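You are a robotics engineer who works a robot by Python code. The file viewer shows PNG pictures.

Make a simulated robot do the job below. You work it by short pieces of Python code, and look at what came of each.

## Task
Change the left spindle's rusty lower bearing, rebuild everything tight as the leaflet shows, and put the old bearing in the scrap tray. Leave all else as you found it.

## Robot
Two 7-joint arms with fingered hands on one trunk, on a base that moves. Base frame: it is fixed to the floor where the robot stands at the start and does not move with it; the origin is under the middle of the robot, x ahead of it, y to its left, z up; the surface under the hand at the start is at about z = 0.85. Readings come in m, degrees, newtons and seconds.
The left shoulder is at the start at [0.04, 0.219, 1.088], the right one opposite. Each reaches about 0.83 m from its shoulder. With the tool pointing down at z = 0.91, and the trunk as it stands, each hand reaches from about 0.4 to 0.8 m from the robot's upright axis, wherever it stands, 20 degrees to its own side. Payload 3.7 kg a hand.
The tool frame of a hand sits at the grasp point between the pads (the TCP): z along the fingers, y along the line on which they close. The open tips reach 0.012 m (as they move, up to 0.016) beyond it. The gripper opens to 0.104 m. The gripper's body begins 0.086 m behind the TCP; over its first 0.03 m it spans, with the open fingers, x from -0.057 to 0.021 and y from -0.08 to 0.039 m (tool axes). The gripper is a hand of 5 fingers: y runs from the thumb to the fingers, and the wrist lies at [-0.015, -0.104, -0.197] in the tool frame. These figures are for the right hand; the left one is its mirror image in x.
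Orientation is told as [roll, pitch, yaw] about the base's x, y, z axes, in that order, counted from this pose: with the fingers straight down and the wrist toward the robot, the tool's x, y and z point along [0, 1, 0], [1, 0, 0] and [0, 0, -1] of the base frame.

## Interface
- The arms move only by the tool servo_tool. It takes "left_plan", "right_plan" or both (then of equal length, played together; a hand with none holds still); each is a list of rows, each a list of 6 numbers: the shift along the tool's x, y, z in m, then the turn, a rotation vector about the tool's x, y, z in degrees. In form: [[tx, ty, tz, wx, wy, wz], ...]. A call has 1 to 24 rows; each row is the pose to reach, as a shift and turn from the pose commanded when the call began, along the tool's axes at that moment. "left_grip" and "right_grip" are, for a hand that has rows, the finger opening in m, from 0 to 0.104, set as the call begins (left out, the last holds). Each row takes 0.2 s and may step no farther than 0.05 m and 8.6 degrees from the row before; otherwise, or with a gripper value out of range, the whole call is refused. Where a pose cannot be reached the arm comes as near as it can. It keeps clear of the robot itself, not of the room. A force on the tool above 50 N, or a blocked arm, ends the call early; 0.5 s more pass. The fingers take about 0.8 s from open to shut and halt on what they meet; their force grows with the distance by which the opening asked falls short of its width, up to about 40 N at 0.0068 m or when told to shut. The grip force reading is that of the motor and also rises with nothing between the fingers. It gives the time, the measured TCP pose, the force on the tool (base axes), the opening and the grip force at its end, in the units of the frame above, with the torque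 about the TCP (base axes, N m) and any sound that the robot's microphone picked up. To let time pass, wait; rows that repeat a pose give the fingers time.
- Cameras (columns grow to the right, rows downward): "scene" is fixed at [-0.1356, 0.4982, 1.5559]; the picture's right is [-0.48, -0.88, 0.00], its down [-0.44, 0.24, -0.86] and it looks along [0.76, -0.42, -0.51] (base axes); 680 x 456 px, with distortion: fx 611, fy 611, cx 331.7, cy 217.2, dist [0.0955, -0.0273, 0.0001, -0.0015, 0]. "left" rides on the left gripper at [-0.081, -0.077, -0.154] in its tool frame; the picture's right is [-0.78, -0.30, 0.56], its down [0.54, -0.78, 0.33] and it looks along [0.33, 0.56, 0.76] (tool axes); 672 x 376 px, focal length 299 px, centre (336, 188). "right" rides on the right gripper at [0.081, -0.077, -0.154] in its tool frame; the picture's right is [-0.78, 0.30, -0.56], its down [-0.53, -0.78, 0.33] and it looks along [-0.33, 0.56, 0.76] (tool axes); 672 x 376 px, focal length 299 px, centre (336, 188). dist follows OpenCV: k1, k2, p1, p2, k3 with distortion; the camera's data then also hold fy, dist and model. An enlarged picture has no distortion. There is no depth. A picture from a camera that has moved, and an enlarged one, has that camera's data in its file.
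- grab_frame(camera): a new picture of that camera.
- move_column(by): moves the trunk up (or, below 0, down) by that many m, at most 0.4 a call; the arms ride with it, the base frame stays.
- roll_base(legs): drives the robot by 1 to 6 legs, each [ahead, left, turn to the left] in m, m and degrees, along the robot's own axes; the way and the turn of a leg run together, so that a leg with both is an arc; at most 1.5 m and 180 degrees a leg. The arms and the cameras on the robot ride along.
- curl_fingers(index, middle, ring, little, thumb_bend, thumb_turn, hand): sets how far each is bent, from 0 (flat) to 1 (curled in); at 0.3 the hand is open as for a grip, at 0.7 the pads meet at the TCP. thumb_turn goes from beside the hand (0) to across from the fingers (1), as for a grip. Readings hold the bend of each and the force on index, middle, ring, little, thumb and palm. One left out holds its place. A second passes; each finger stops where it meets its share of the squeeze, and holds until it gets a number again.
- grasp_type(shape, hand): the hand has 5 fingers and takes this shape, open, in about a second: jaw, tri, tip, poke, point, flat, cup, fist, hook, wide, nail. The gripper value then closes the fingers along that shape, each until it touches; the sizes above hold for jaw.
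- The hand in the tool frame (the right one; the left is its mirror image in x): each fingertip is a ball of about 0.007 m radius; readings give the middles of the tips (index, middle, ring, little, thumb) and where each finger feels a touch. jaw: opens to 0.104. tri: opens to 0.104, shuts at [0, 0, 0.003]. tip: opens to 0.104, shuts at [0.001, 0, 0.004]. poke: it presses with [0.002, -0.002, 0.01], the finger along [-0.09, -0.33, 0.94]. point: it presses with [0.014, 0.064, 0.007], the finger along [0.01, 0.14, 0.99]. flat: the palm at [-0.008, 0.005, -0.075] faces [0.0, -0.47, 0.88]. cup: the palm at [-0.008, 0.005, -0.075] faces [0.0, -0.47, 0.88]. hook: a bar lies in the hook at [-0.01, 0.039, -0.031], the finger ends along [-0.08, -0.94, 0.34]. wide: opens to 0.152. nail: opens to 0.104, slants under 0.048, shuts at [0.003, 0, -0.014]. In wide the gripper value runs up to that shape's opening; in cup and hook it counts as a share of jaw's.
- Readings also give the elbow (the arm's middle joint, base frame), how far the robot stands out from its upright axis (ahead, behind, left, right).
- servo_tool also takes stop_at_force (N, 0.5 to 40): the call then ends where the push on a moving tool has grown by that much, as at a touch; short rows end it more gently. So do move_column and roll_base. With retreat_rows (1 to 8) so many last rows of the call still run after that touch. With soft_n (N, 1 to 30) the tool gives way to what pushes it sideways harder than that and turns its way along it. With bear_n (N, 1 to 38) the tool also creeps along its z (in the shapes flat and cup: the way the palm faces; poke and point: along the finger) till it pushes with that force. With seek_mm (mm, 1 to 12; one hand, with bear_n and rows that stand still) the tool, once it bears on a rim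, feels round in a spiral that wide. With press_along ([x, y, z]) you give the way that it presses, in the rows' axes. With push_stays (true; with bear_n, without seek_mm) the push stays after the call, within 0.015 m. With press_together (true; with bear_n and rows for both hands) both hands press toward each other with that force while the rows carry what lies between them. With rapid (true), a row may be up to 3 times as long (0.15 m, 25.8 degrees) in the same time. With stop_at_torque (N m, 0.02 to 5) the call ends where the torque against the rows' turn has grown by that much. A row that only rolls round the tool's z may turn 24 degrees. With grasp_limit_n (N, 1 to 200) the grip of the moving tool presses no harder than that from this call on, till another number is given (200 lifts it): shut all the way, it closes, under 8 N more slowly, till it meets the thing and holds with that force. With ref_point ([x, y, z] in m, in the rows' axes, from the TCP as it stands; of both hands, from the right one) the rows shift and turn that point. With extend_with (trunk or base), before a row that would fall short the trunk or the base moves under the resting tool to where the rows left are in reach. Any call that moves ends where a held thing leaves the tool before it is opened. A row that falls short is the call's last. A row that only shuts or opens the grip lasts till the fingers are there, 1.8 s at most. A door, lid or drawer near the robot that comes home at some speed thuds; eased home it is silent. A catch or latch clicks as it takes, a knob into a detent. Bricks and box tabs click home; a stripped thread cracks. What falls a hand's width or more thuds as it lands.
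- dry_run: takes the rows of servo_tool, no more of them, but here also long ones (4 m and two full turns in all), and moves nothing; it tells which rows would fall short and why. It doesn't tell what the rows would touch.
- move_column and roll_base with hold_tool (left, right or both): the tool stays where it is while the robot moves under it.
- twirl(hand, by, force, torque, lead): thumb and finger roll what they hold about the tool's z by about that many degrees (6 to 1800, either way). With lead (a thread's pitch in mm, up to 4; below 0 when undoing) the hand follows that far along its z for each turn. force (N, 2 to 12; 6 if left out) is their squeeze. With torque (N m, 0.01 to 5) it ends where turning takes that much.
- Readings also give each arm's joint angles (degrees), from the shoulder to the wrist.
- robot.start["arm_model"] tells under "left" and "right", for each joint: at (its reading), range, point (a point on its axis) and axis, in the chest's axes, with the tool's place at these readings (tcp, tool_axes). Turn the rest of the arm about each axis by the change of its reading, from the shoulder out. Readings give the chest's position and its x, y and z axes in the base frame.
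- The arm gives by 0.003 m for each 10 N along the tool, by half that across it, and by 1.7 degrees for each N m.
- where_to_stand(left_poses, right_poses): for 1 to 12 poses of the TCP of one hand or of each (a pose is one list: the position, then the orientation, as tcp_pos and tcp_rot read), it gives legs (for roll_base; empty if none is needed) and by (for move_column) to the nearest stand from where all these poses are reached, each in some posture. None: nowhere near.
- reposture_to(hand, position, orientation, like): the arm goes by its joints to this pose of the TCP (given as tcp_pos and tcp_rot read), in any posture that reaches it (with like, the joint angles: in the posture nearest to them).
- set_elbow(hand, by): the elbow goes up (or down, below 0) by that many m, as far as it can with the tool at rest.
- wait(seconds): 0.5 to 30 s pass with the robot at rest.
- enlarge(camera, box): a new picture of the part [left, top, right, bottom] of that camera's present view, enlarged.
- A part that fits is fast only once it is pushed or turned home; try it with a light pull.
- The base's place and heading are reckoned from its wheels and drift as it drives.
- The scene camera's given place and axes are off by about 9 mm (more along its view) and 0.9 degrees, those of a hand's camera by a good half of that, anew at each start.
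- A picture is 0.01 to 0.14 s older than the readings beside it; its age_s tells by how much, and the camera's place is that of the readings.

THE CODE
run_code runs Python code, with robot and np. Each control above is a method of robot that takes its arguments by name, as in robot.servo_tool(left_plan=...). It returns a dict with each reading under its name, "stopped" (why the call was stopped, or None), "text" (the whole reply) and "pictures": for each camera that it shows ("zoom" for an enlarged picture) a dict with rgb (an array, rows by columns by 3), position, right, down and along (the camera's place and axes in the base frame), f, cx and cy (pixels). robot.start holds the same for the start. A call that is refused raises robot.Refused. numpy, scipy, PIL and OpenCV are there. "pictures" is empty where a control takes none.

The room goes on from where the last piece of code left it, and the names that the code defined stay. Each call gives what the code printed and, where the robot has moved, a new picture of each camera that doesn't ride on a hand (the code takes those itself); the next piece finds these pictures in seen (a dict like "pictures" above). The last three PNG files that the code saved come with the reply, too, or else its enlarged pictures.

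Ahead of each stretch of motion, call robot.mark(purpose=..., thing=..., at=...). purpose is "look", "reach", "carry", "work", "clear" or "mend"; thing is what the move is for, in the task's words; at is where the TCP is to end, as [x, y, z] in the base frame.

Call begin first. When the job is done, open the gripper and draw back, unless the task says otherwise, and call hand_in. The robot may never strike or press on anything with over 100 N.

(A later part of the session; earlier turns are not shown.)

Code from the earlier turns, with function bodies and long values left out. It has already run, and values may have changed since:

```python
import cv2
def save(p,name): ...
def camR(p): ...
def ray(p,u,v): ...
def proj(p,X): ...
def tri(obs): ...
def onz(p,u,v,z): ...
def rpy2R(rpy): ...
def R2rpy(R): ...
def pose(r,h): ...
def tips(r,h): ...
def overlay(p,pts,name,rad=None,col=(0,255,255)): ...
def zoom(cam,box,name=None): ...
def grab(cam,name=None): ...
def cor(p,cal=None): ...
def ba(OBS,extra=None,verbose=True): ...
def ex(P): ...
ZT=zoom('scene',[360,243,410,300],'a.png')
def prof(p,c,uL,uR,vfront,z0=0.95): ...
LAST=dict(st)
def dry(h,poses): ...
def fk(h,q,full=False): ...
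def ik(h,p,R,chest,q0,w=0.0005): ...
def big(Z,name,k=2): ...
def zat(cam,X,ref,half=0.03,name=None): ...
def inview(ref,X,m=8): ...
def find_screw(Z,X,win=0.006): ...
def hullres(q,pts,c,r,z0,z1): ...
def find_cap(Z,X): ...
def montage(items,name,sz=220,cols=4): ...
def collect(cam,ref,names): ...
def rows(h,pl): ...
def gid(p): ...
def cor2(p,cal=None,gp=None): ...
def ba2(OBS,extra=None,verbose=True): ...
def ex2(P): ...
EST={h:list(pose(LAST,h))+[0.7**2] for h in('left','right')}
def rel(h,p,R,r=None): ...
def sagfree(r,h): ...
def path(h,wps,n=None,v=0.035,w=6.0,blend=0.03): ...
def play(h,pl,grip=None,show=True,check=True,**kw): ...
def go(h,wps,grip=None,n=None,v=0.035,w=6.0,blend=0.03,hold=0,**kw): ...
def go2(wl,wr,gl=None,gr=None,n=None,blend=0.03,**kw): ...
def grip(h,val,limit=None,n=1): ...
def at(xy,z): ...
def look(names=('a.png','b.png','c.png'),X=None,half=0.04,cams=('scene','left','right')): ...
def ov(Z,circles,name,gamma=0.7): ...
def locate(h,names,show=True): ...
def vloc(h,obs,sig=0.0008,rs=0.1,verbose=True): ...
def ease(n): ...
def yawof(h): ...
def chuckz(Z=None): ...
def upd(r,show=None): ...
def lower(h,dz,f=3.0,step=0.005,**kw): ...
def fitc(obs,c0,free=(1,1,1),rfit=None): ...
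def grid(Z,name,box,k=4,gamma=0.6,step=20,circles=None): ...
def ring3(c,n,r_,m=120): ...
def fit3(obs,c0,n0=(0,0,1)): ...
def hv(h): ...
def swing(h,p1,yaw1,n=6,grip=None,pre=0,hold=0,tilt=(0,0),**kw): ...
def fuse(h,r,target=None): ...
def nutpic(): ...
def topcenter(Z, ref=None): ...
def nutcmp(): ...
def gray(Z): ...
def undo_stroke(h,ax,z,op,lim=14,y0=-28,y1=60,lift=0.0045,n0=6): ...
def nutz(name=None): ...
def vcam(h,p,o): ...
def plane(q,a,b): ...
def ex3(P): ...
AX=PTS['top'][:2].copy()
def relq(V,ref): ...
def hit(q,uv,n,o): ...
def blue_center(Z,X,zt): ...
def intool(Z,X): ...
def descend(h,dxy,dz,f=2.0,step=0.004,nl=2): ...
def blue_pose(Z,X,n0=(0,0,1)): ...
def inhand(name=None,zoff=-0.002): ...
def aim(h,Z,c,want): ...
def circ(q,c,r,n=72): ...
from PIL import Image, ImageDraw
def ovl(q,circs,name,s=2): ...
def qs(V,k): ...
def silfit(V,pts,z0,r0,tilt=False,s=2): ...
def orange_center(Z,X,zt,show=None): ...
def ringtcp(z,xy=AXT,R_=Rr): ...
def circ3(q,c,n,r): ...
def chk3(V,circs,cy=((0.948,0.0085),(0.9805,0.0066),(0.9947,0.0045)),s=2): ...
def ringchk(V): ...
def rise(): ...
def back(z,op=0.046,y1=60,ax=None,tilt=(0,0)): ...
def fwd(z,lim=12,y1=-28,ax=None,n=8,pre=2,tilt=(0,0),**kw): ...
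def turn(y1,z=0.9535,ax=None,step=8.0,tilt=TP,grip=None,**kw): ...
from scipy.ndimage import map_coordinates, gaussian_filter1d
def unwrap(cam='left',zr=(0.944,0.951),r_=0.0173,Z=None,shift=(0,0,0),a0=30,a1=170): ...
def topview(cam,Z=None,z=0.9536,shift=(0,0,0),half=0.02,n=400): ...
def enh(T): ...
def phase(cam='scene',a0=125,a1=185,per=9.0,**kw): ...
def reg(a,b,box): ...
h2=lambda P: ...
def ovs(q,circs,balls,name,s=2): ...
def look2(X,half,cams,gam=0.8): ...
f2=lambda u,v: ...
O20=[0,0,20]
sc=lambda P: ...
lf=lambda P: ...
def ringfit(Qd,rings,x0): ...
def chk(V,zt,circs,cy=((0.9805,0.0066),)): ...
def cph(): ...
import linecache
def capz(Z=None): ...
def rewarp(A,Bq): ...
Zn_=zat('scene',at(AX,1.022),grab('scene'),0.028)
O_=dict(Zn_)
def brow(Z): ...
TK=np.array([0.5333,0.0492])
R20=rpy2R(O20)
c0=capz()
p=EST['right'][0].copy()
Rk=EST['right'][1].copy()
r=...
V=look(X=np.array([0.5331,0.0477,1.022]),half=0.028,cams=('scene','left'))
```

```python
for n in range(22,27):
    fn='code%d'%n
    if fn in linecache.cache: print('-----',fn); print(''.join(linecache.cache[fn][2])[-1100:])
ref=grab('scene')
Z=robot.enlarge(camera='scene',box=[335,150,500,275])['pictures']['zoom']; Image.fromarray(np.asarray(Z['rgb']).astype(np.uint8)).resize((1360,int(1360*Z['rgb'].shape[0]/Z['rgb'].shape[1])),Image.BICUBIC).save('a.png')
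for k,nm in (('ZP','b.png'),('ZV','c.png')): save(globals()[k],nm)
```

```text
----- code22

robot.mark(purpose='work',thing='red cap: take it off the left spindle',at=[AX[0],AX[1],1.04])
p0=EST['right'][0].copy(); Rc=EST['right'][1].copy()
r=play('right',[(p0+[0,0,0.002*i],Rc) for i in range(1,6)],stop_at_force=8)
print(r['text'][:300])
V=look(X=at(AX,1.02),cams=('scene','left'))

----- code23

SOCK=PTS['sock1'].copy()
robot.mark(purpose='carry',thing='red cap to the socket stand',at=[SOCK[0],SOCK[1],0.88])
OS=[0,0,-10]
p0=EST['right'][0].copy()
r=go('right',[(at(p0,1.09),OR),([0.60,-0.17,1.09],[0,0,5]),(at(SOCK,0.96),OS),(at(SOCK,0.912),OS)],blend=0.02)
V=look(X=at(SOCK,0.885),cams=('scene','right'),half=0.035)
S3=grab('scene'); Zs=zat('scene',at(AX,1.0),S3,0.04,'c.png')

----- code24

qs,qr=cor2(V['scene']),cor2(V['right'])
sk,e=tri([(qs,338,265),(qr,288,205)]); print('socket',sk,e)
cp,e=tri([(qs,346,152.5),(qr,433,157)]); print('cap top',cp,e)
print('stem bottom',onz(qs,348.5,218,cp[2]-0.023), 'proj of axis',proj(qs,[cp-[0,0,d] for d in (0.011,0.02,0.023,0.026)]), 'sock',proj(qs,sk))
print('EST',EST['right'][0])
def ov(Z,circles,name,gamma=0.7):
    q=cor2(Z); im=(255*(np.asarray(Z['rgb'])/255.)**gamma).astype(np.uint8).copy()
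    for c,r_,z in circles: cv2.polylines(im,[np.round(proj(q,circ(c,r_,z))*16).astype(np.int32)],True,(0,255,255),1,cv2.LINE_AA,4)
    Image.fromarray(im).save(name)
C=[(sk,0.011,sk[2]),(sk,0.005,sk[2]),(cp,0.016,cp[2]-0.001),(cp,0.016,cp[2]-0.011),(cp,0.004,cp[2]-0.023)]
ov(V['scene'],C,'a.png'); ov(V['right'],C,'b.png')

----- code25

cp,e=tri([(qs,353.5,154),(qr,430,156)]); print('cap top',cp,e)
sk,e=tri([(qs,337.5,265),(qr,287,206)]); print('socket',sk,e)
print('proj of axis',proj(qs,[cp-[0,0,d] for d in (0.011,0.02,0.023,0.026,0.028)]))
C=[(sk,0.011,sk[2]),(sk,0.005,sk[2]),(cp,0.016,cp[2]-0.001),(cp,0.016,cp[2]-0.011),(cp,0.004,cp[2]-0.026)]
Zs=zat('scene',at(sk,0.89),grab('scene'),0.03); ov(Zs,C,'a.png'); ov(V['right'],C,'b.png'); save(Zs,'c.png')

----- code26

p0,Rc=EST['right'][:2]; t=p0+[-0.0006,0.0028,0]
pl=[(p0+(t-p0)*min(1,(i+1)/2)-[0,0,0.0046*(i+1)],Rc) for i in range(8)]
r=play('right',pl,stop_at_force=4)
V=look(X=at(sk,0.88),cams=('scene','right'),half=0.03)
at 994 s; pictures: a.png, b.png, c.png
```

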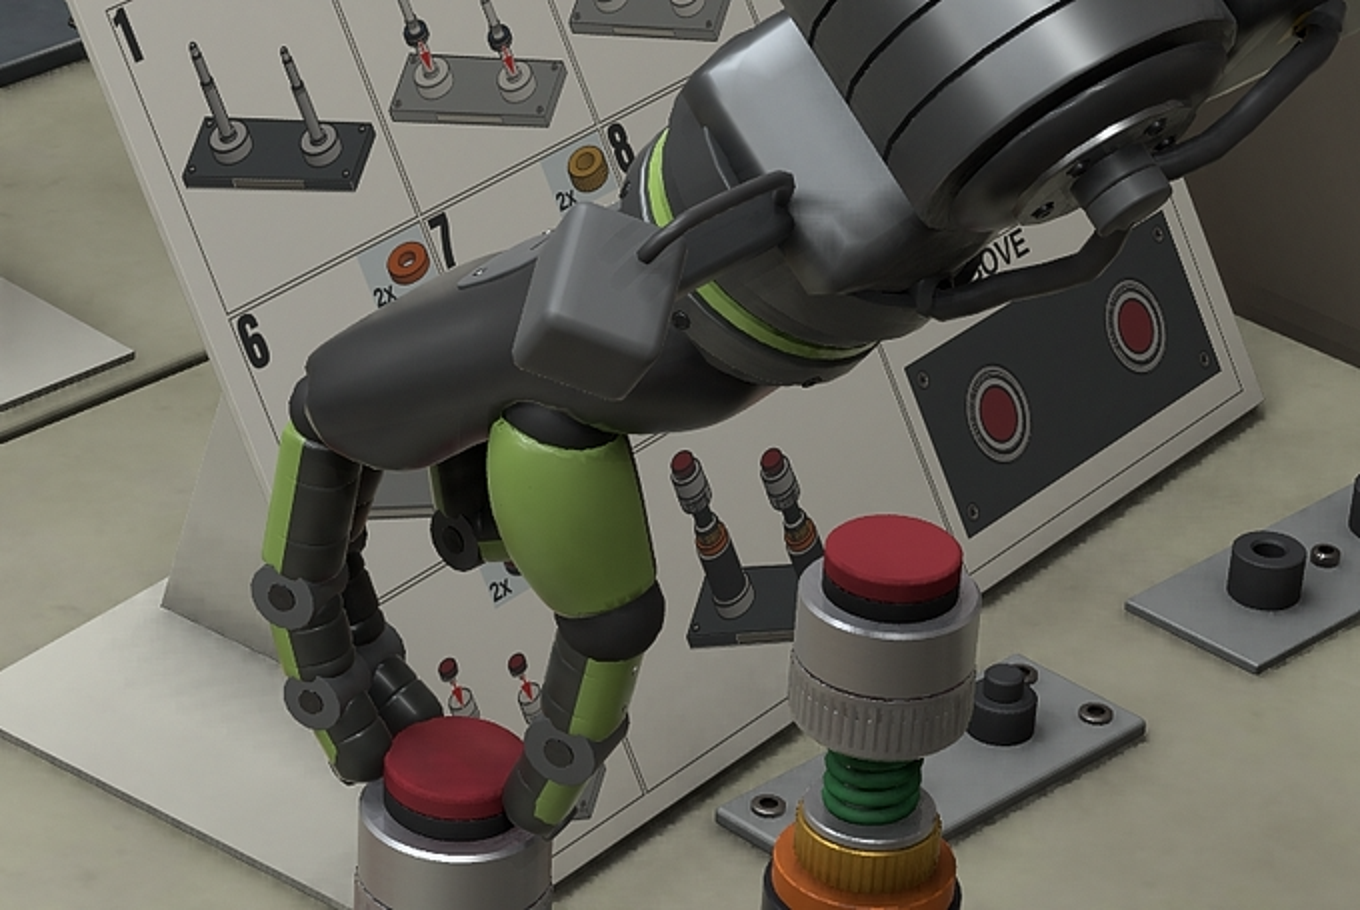

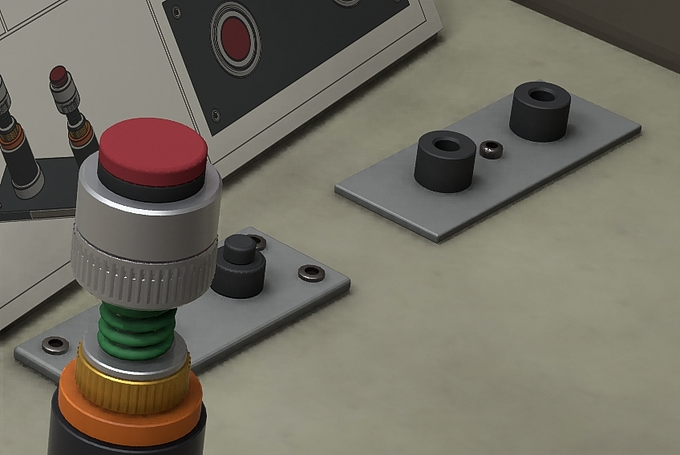

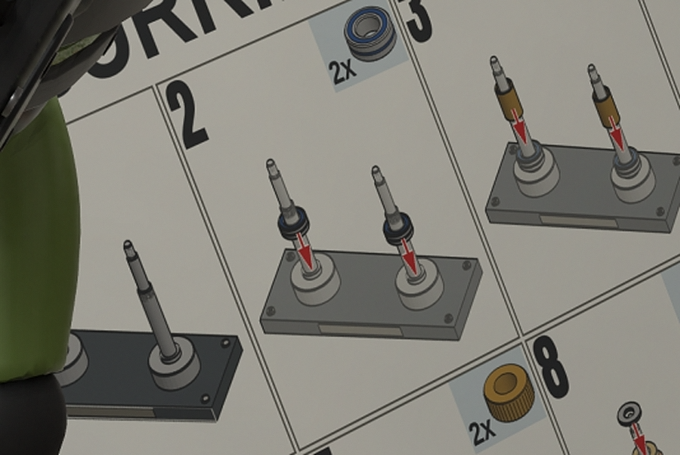

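```python
print(EST['right'])
print({k:v for k,v in LAST.items() if k not in ('pictures','text')} if isinstance(LAST,dict) else LAST)
print(capz())
```

```text
[array([0.5332, 0.0493, 1.0321]), array([[-0.3427,  0.9395,  0.0001],
       [ 0.9395,  0.3427,  0.0027],
       [ 0.0025,  0.0011, -1.    ]]), 0.17368382230235369]
{'stopped': None, 'time_s': 993.7, 'left_tcp_pos': [0.5489, 0.2708, 1.0292], 'left_tcp_rot': [-26.9, -0.1, -25.1], 'left_wrist_force': [-0.1, -0.9, 0.2], 'left_torque': [-0.01, 0.01, -0.01], 'left_opening': 0.0522, 'left_grasp_force': 0.0, 'left_shape': 'nail', 'left_bend': [0.56, 0.93, 0.95, 0.96, 0.38, 1.0], 'left_finger forces': [0.0, 0.0, 0.0, 0.1, 0.0, 0.1], 'left_fingertips': [[-0.0002, 0.0327, -0.0102], [0.0096, -0.0042, -0.0466], [0.0251, -0.0069, -0.0557], [0.0362, -0.009, -0.0627], [0.0006, -0.0338, -0.0127]], 'left_joint angles': [69.7, 74.9, -43.9, 107.0, 110.6, -75.7, 16.9], 'left_elbow': [0.2613, 0.5218, 1.0687], 'right_tcp_pos': [0.5325, 0.0496, 1.0327], 'right_tcp_rot': [0.3, -0.1, 20.0], 'right_wrist_force': [1.0, -0.7, -0.6], 'right_torque': [-0.01, 0.0, 0.0], 'right_opening': 0.0246, 'right_grasp_force': 8.5, 'right_shape': 'tri', 'right_bend': [0.61, 0.62, 1.0, 1.0, 0.6, 1.0], 'right_finger forces': [3.1, 4.7, 0.0, 0.0, 6.9, 0.1], 'right_fingertips': [[0.0095, 0.018, 0.0038], [-0.0085, 0.0181, 0.0037], [-0.0253, -0.0044, -0.0659], [-0.0376, -0.0059, -0.0705], [0.0007, -0.0211, 0.0023]], 'right_joint angles': [123.9, 17.4, -96.5, 111.7, -95.0, 72.0, -101.3], 'right_elbow': [0.4217, -0.2964, 1.2594], 'trunk travel left (down, up)': [-0.325, 0.146], 'robot x, y, heading': [0.1244, 0.0018, -0.0], 'stands out': [0.495, 0.387, 0.594, 0.35], 'chest position': [0.1261, 0.0023, 1.088], 'chest axes': [[1.0, -0.0014, -0.0015], [0.0014, 1.0, -0.0017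], [0.0015, 0.0017, 1.0]], 'arm_model': {'left': {'at': [108.2, 34.81, -58.29, 91.93, 74.36, -110.43, 50.01], 'range': [[-66.0, 170.0], [-23.0, 147.0], [-147.0, 147.0], [2.0, 144.0], [-164.0, 164.0], [-115.0, 115.0], [-172.0, 172.0]], 'point': [[0.0377, 0.1509, 0.0006], [0.0377, 0.2194, 0.0006], [0.1119, 0.2737, 0.0252], [0.2909, 0.3865, 0.0955], [0.3319, 0.3303, 0.1613], [0.3855, 0.1875, 0.2893], [0.4187, 0.1875, 0.2454]], 'axis': [[0.0, -1.0, 0.0002], [-0.3143, 0.0002, 0.9493], [-0.7794, -0.571, -0.2579], [0.5523, -0.4318, -0.7132], [-0.2694, 0.7171, -0.6428], [-0.6108, -0.6433, -0.4616], [-0.6037, 0.0012, 0.7972]], 'slides': [False, False, False, False, False, False, False], 'tcp': [0.4904, 0.1722, 0.0923], 'tool_axes': [[0.0001, 1.0, -0.0014], [1.0, -0.0001, 0.0023], [0.0023, -0.0014, -1.0]]}, 'right': {'at': [119.11, 43.07, -83.93, 85.36, -95.83, 90.15, -138.02], 'range': [[-66.0, 170.0], [-23.0, 147.0], [-147.0, 147.0], [2.0, 144.0], [-164.0, 164.0], [-115.0, 115.0], [-172.0, 172.0]], 'point': [[0.0377, -0.1504, 0.0007], [0.0377, -0.2189, 0.0007], [0.0984, -0.2839, 0.0347], [0.2507, -0.4209, 0.1224], [0.3179, -0.373, 0.1711], [0.4355, -0.2399, 0.2609], [0.4688, -0.2399, 0.2171]], 'axis': [[0.0, -1.0, 0.0002], [0.4883, -0.0002, -0.8726], [0.6375, -0.6828, 0.3569], [-0.5486, -0.0771, 0.8325], [0.5907, 0.6689, 0.4512], [-0.5328, 0.7433, -0.4044], [0.6044, -0.0002, -0.7967]], 'slides': [False, False, False, False, False, False, False], 'tcp': [0.5406, -0.2249, 0.064], 'tool_axes': [[0.0001, 1.0, -0.0002], [1.0, -0.0001, 0.0032], [0.0032, -0.0002, -1.0]]}}, "left joints allow a turn about the tool's z of": [100.0, -160.0], "right joints allow a turn about the tool's z of": [120.0, -50.0], 'left_mean force': [-0.11, 0.22, -0.05], 'right_mean force': [0.75, 0.16, -0.02],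 'right_touch': [[0.0068, 0.0134, 0.004], [-0.0066, 0.0139, 0.004], None, None, [0.0004, -0.0162, 0.0032]], 'stopped in row 8 (right hand)': "the force on the tool changed by as much as was asked; the commanded pose now lies on the row's line, as far along as the tool got", 'fingers rolled': -380.0, 'strokes': 6, 'stopped in row 7 (right hand)': "the force on the tool changed by as much as was asked; the commanded pose now lies on the row's line, as far along as the tool got", 'stopped in row 6 (right hand)': "the force on the tool changed by as much as was asked; the commanded pose now lies on the row's line, as far along as the tool got", 'stopped in row 4 (right hand)': 'the held thing left the tool; the commanded pose is now the measured one', 'stopped in row 5 (right hand)': 'the torque grew by the amount asked; the commanded pose is now the measured one', 'left_touch': [[-0.0017, 0.0209, -0.0147], None, None, None, [0.0, -0.0227, -0.0146]], 'stopped in row 5 (left hand)': "the force on the tool changed by as much as was asked; the commanded pose now lies on the row's line, as far along as the tool got", 'stopped in row 6 (left hand)': "the force on the tool changed by as much as was asked; the commanded pose now lies on the row's line, as far along as the tool got", 'stopped in row 8 (left hand)': "the force on the tool changed by as much as was asked; the commanded pose now lies on the row's line, as far along as the tool got", 'stopped in row 12 (left hand)': 'the held thing left the tool; the commanded pose is now the measured one', 'stopped in row 7 (left hand)': "the force on the tool changed by as much as was asked; the commanded pose now lies on the row's line, as far along as the tool got", 'stopped in row 11 (left hand)': "the force on the tool changed by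 as much as was asked; the commanded pose now lies on the row's line, as far along as the tool got", 'stopped in row 17 (left hand)': "the force on the tool changed by as much as was asked; the commanded pose now lies on the row's line, as far along as the tool got", 'stopped in row 10 (left hand)': "the force on the tool changed by as much as was asked; the commanded pose now lies on the row's line, as far along as the tool got", 'stopped in row 16 (left hand)': "the force on the tool changed by as much as was asked; the commanded pose now lies on the row's line, as far along as the tool got", 'stopped in row 9 (left hand)': "the force on the tool changed by as much as was asked; the commanded pose now lies on the row's line, as far along as the tool got", 'stopped in row 12 (right hand)': "the force on the tool changed by as much as was asked; the commanded pose now lies on the row's line, as far along as the tool got", 'stopped in row 10 (right hand)': "the force on the tool changed by as much as was asked; the commanded pose now lies on the row's line, as far along as the tool got", 'stopped in row 3 (right hand)': "the force on the tool changed by as much as was asked; the commanded pose now lies on the row's line, as far along as the tool got", 'stopped in row 2 (right hand)': 'the held thing left the tool; the commanded pose is now the measured one'}
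(254.25, 3.14)
at 994 s; pictures: 2044_zoom.png
```

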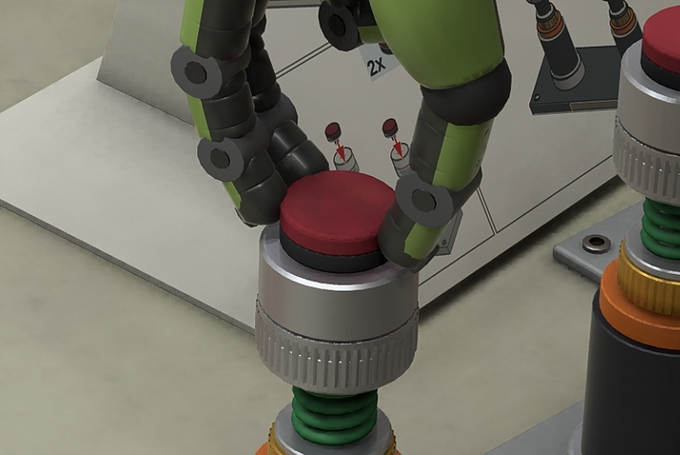

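```python
robot.mark(purpose="work", thing="red cap of the left spindle", at=[0.533,0.049,1.030])
r=robot.servo_tool(right_plan=[[0,0,0.001,0,0,0]]+[[0,0,0.0015,0,0,0]]*4, bear_n=5)
upd(r,'right')
print(r['text'][:600])
print(capz())
```

```text
R t 994.9 [0.5328, 0.0482, 1.0301] [-0.2, 0.0, 20.0] F [1.12, -1.1, 5.76] T [0.05, -0.05, -0.01] open 0.0263 ff [4.1, 5.5, 0.0, 0.1, 7.5, 0.0] touch [[0.0069, 0.0141, 0.0034], [-0.0075, 0.0146, 0.0032], None, None, [-0.0001, -0.0161, 0.0038]]
time_s: 994.9
left_tcp_pos: [0.5489, 0.2708, 1.0291]
left_tcp_rot: [-26.9, -0.1, -25.1]
left_wrist_force: [0.2, -0.1, -0.2]
left_mean force: [-0.14, -0.12, 0.17]
left_torque: [-0.01, -0.02, -0.02]
left_opening: 0.0522
left_grasp_force: 0.1
left_shape: nail
left_bend: [0.56, 0.93, 0.95, 0.96, 0.38, 1.0]
left_finger forces: [0.0, 0.0, 0.1, 0.1, 0.0, 0.1]
left_fingertips: [[-0.0002, 0.0327, -0.0102], [0.0096, -0.0042, -0.0466], [0.0251, -0.0069, -0.0557], [0.0362, -0.009, -0.0627], [0.0006, -0.0338, -0.0127]]
left_joint angles: [69.7, 74.8, -44.0, 106.9, 110.6, -75.7, 16.9]
left_elbow: [0.2613, 0
(257.02, 3.14)
at 995 s; pictures: scene, 2047_zoom.png
```

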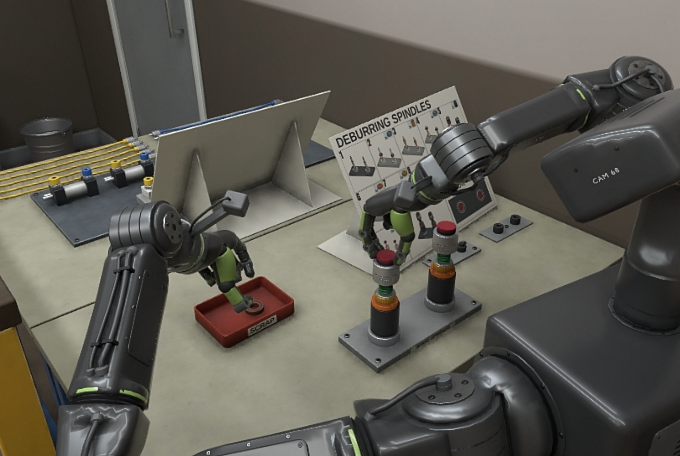

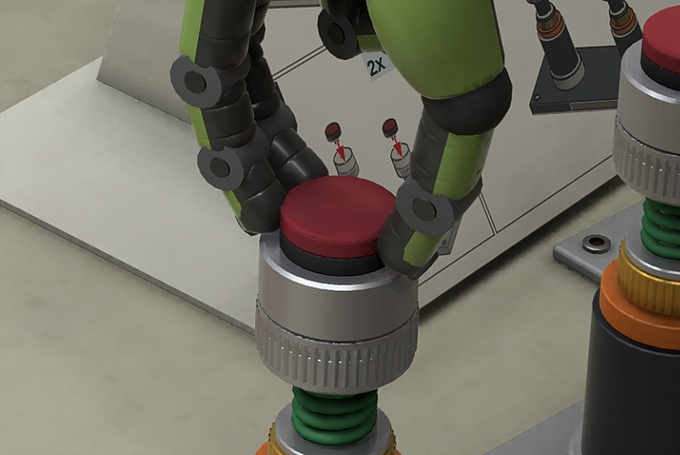

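```python
robot.mark(purpose="work", thing="red cap of the left spindle", at=[0.5333,0.0492,1.041])
EST['right'][0]=np.array([0.5330,0.0488,1.0295]); EST['right'][1]=R20
r=play('right',[(at(TK,1.031),R20),(at(TK,1.032),R20),(at(TK,1.040),R20),(at(TK,1.049),R20)],0.040)
print(capz())
r=play('right',[(at(TK,1.050),R20),(at(TK,1.049),R20),(at(TK,1.047),R20),(at(TK,1.045),R20)],0.004)
print(r['right_fingertips'])
print(capz())
```

```text
R t 996.2 [0.5323, 0.049, 1.0478] [-0.3, 0.2, 20.0] F [0.1, -0.7, -0.5] T [0.01, 0.0, 0.02] open 0.0417 ff [0.0, 0.0, 0.0, 0.0, 0.0, 0.0] touch None
(256.99, 3.14)
R t 997.5 [0.5317, 0.0495, 1.0437] [-0.2, 0.2, 20.2] F [0.4, 0.6, 0.2] T [0.02, -0.02, 0.01] open 0.0153 ff [0.0, 0.0, 0.0, 0.0, 0.0, 0.1] touch None
[[0.0077, 0.0158, 0.0037], [-0.0083, 0.0101, 0.0038], [-0.0252, -0.0073, -0.0551], [-0.0371, -0.0078, -0.0618], [0.0005, -0.0142, 0.0036]]
(256.98, 3.14)
at 998 s; pictures: scene, 2052_zoom.png, 2056_zoom.png
```

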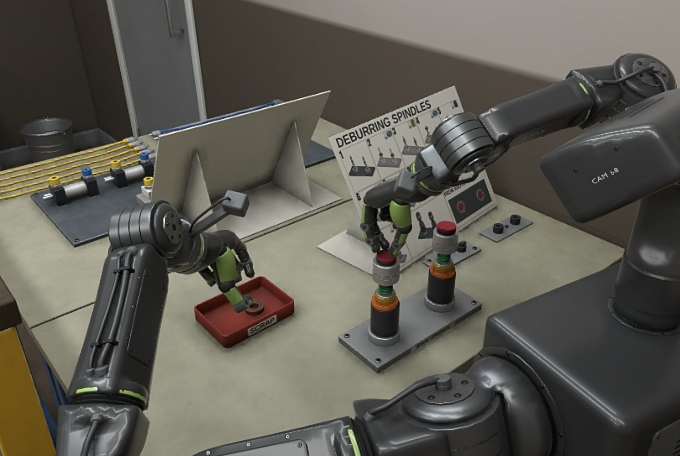

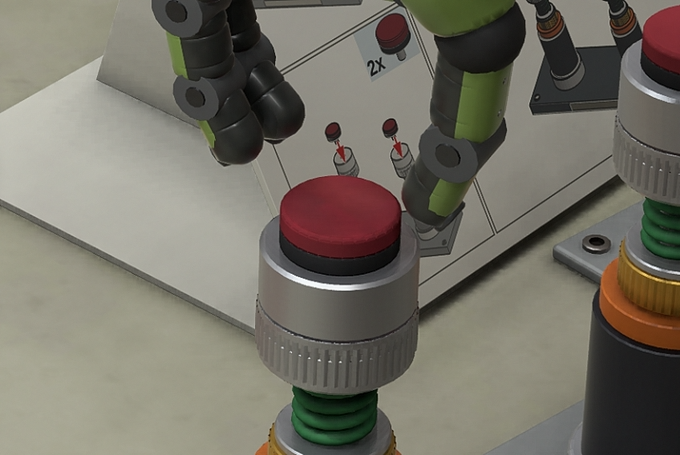

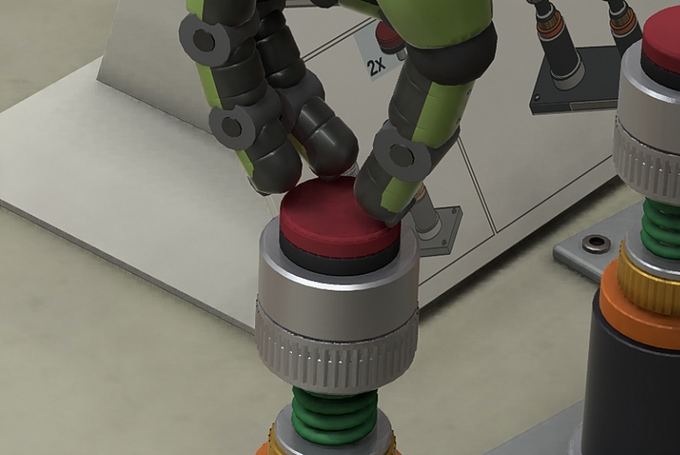

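```python
o=look(X=at(AX,1.035),half=0.03,cams=('scene','left','right'))
```

```text
at 998 s; pictures: a.png, b.png, c.png
```

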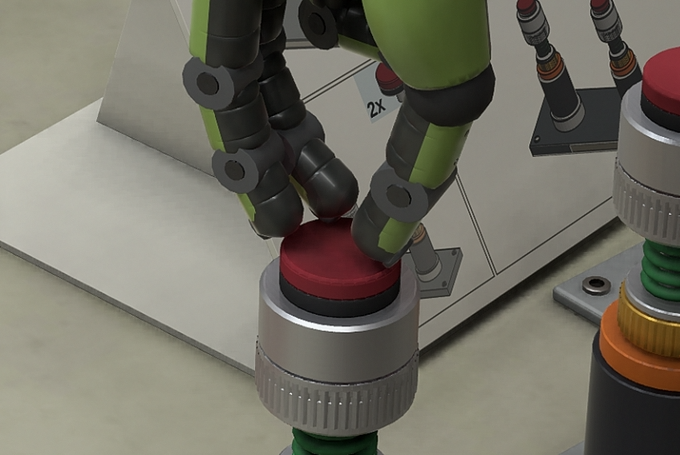

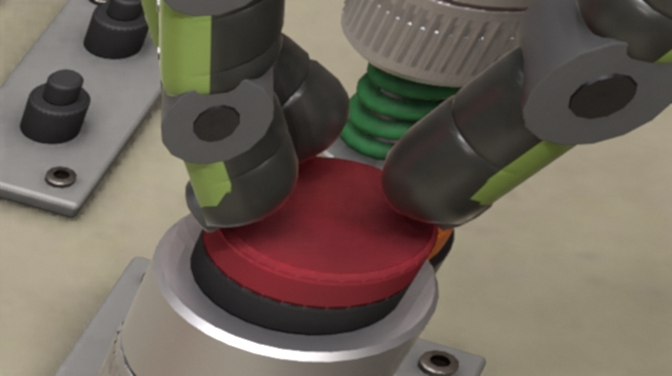

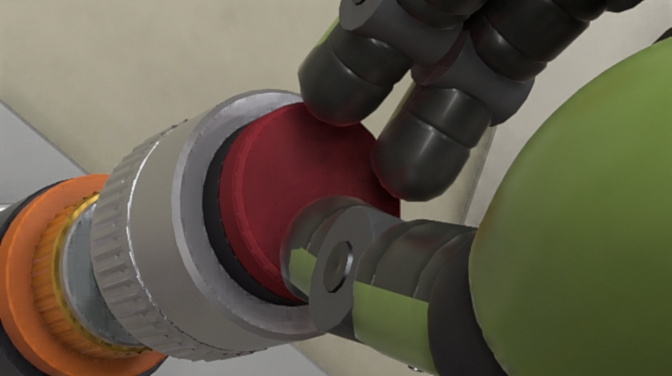

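```python
r=play('right',[(at(TK,1.045),R20)]*3,0.0,grasp_limit_n=10)
print(r['right_fingertips'], r['right_bend'], r['right_grasp_force'])
o=look(X=at(AX,1.035),half=0.03,cams=('scene','left','right'))
```

```text
R t 999.1 [0.5332, 0.0506, 1.0433] [-0.2, 0.1, 20.0] F [0.07, -0.15, 0.16] T [0.02, 0.01, 0.02] open 0.0003 ff [0.0, 0.0, 0.1, 0.0, 0.0, 0.0] touch None
[[0.0087, 0.0034, 0.0034], [-0.0088, 0.002, 0.0037], [-0.0253, -0.007, -0.0595], [-0.0358, -0.0073, -0.0658], [-0.0004, -0.0041, 0.0025]] [0.71, 0.71, 0.98, 1.0, 0.7, 1.0] 9.4
at 999 s; pictures: scene, a.png, b.png, c.png
```

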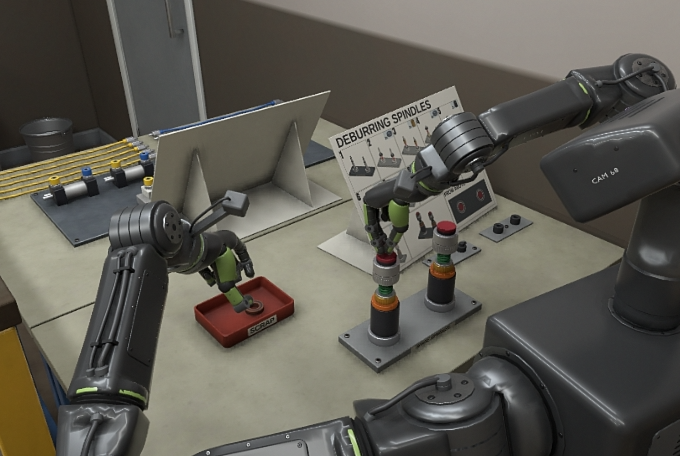

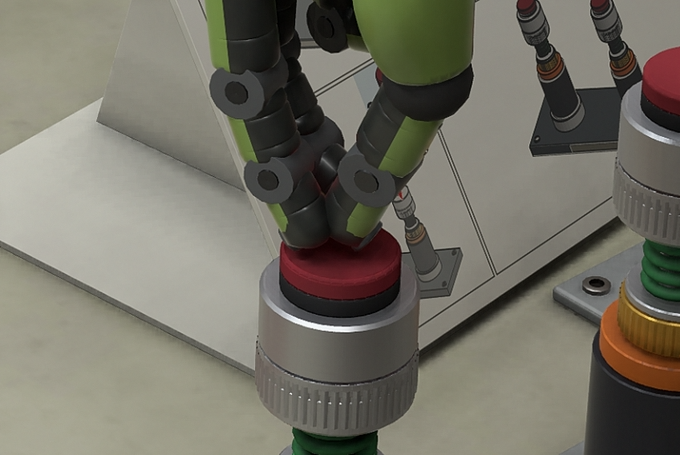

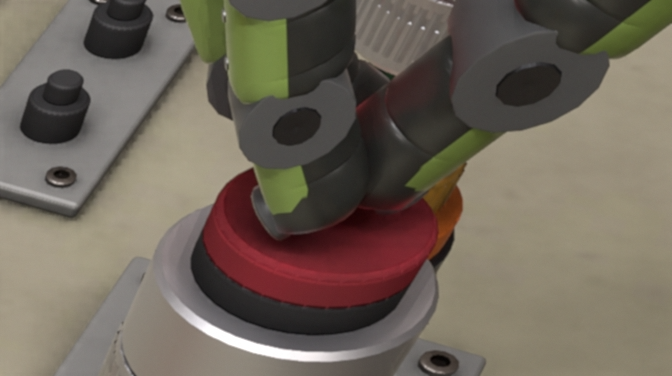

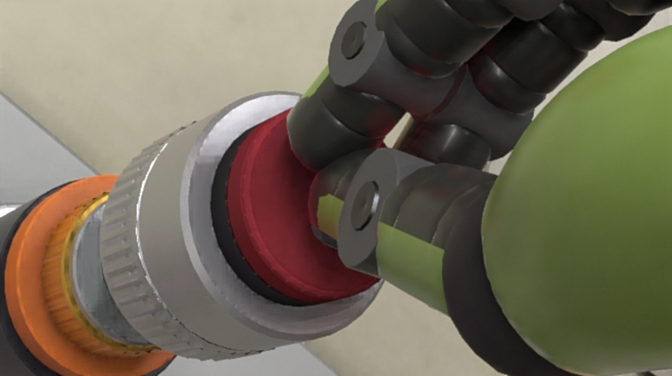

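```python
robot.mark(purpose="work", thing="red cap of the left spindle", at=[0.5333,0.0492,1.040])
r=robot.servo_tool(right_plan=[[0,0,0.002,0,0,0]]+[[0,0,0.003,0,0,0]]*7, bear_n=28)
upd(r,'right')
print([ (k,v) for k,v in r.items() if 'sound' in k or 'heard' in k or 'stop' in k or k=='right_mean force'])
print(r['text'][-500:])
print(capz())
```

```text
R t 1000.8 [0.5326, 0.0494, 1.0407] [0.2, -0.9, 20.0] F [-0.77, -3.97, 26.87] T [0.01, 0.11, 0.01] open 0.0003 ff [11.7, 0.0, 0.1, 0.0, 30.6, 0.1] touch [[0.0045, 0.0034, 0.0096], None, None, None, [0.0022, -0.0041, 0.0089]]
[('stopped', None), ('right_mean force', [-0.77, -3.97, 26.87])]
ght_touch: [[0.0045, 0.0034, 0.0096], -, -, -, [0.0022, -0.0041, 0.0089]]
right_joint angles: [123.9, 17.2, -95.7, 110.8, -94.9, 72.6, -101.9]
right_elbow: [0.4212, -0.294, 1.2605]
right joints allow a turn about the tool's z of: [120.0, -50.0]
trunk travel left (down, up): [-0.325, 0.146]
robot x, y, heading: [0.1244, 0.0018, -0.0]
stands out: [0.493, 0.388, 0.593, 0.35]
chest position: [0.1239, 0.0011, 1.0876]
chest axes: [[1.0, -0.0014, 0.0014], [0.0014, 1.0, -0.0006], [-0.0014, 0.0006, 1.0]]
(257.13, 3.14)
at 1001 s; pictures: scene, 2075_zoom.png
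```

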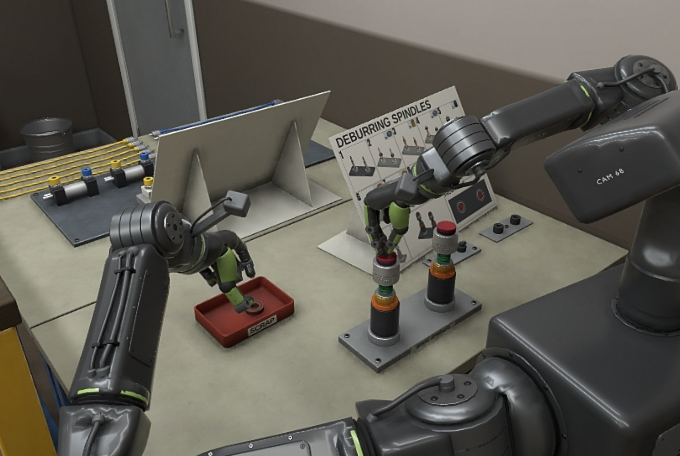

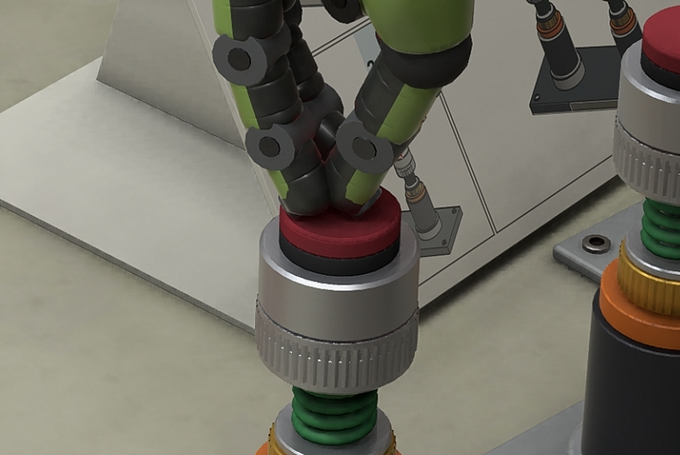

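```python
robot.mark(purpose="clear", thing="left spindle", at=[0.50,-0.21,1.10])
EST['right'][0]=np.array([0.5330,0.0490,1.0330]); EST['right'][1]=R20
pts=[((0.533,0.049,1.045),20),((0.533,0.049,1.062),20),((0.532,0.043,1.083),20),((0.529,0.020,1.098),19),((0.524,-0.018,1.104),17),((0.518,-0.062,1.105),14),((0.512,-0.106,1.105),11),((0.507,-0.148,1.104),8),((0.503,-0.182,1.102),6),((0.501,-0.202,1.101),5),((0.500,-0.210,1.100),5)]
pl=[(np.array(p),rpy2R([0,0,y])) for p,y in pts]
r=play('right',pl[:2])
r=play('right',pl[2:],0.07,grasp_limit_n=200)
print(r['stopped'])
print(capz())
```

```text
R t 1001.8 [0.5333, 0.0487, 1.0528] [-0.3, 0.1, 20.1] F [-0.2, -0.2, 0.0] T [0.01, 0.01, -0.01] open 0.0003 ff [0.0, 0.0, 0.0, 0.0, 0.1, 0.0] touch None
note: off target by [ 0.3 -0.3 -9.2] F 0.3
R t 1004.4 [0.5007, -0.2103, 1.0929] [0.1, -0.1, 5.0] F [-0.2, -0.6, -0.6] T [-0.02, 0.01, -0.02] open 0.0715 ff [0.1, 0.0, 0.1, 0.1, 0.0, 0.0] touch None
note: off target by [ 0.7 -0.3 -7.1] F 0.9
None
(256.97, 3.14)
at 1004 s; pictures: scene, 2082_zoom.png
```

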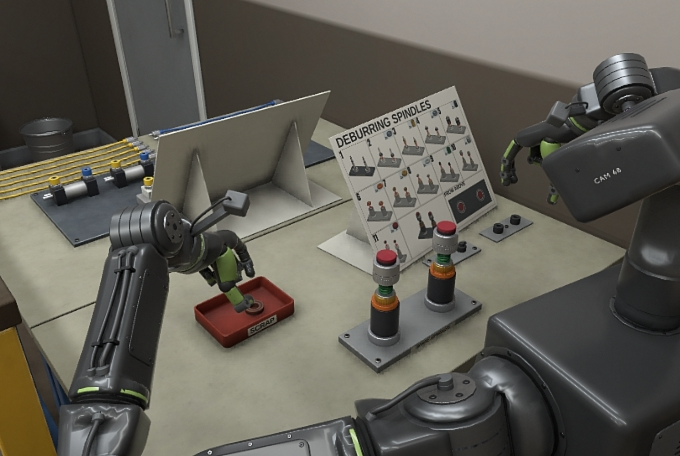

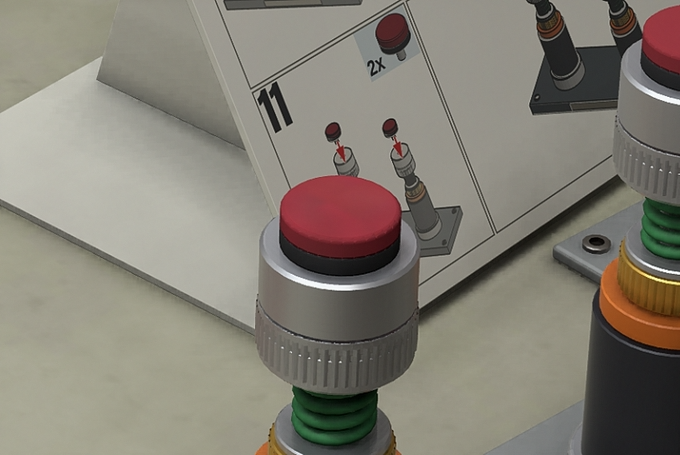

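```python
from PIL import Image
z1=robot.enlarge(camera='scene',box=[325,205,545,375])['pictures']['zoom']['rgb']
z2=robot.enlarge(camera='scene',box=[185,265,305,355])['pictures']['zoom']['rgb']
now=robot.grab_frame(camera='scene')['pictures']['scene']['rgb']
st=robot.start['pictures']['scene']['rgb']
Image.fromarray(np.asarray(z1).astype(np.uint8)).save('a.png')
Image.fromarray(np.asarray(z2).astype(np.uint8)).save('b.png')
both=np.concatenate([np.asarray(st),np.asarray(now)],axis=1).astype(np.uint8)
Image.fromarray(both).save('c.png')
```

```text
at 1004 s; pictures: a.png, b.png, c.png
```

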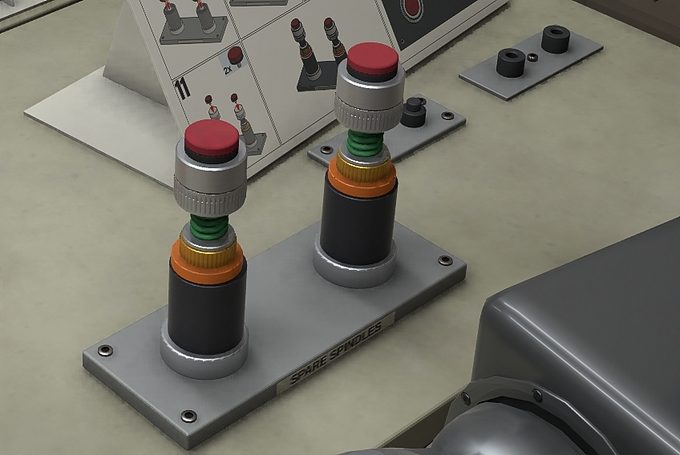

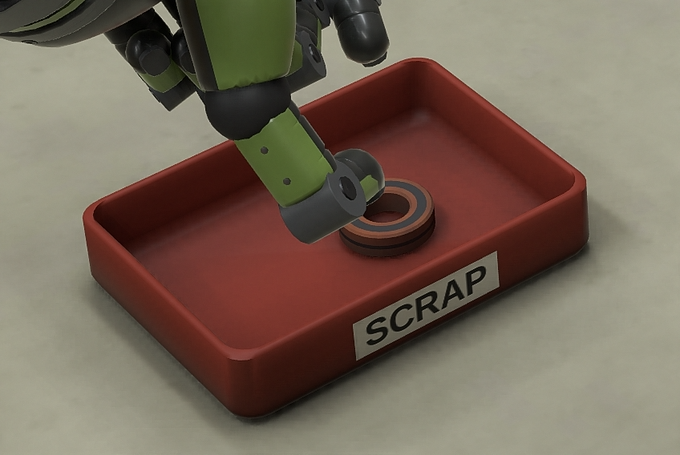

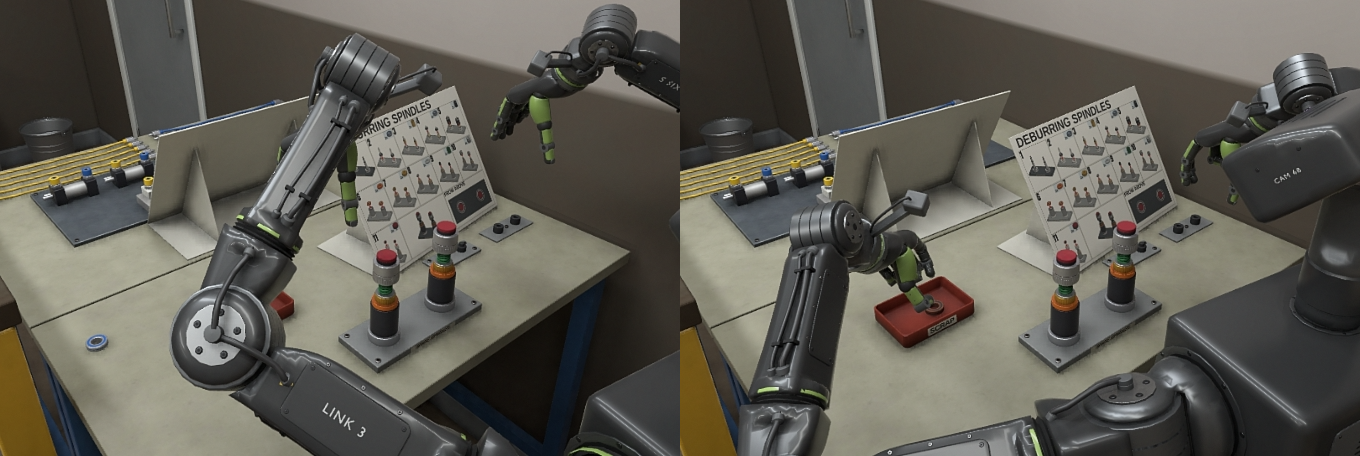

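Request:
hand_in()

```text
Handed in.
```

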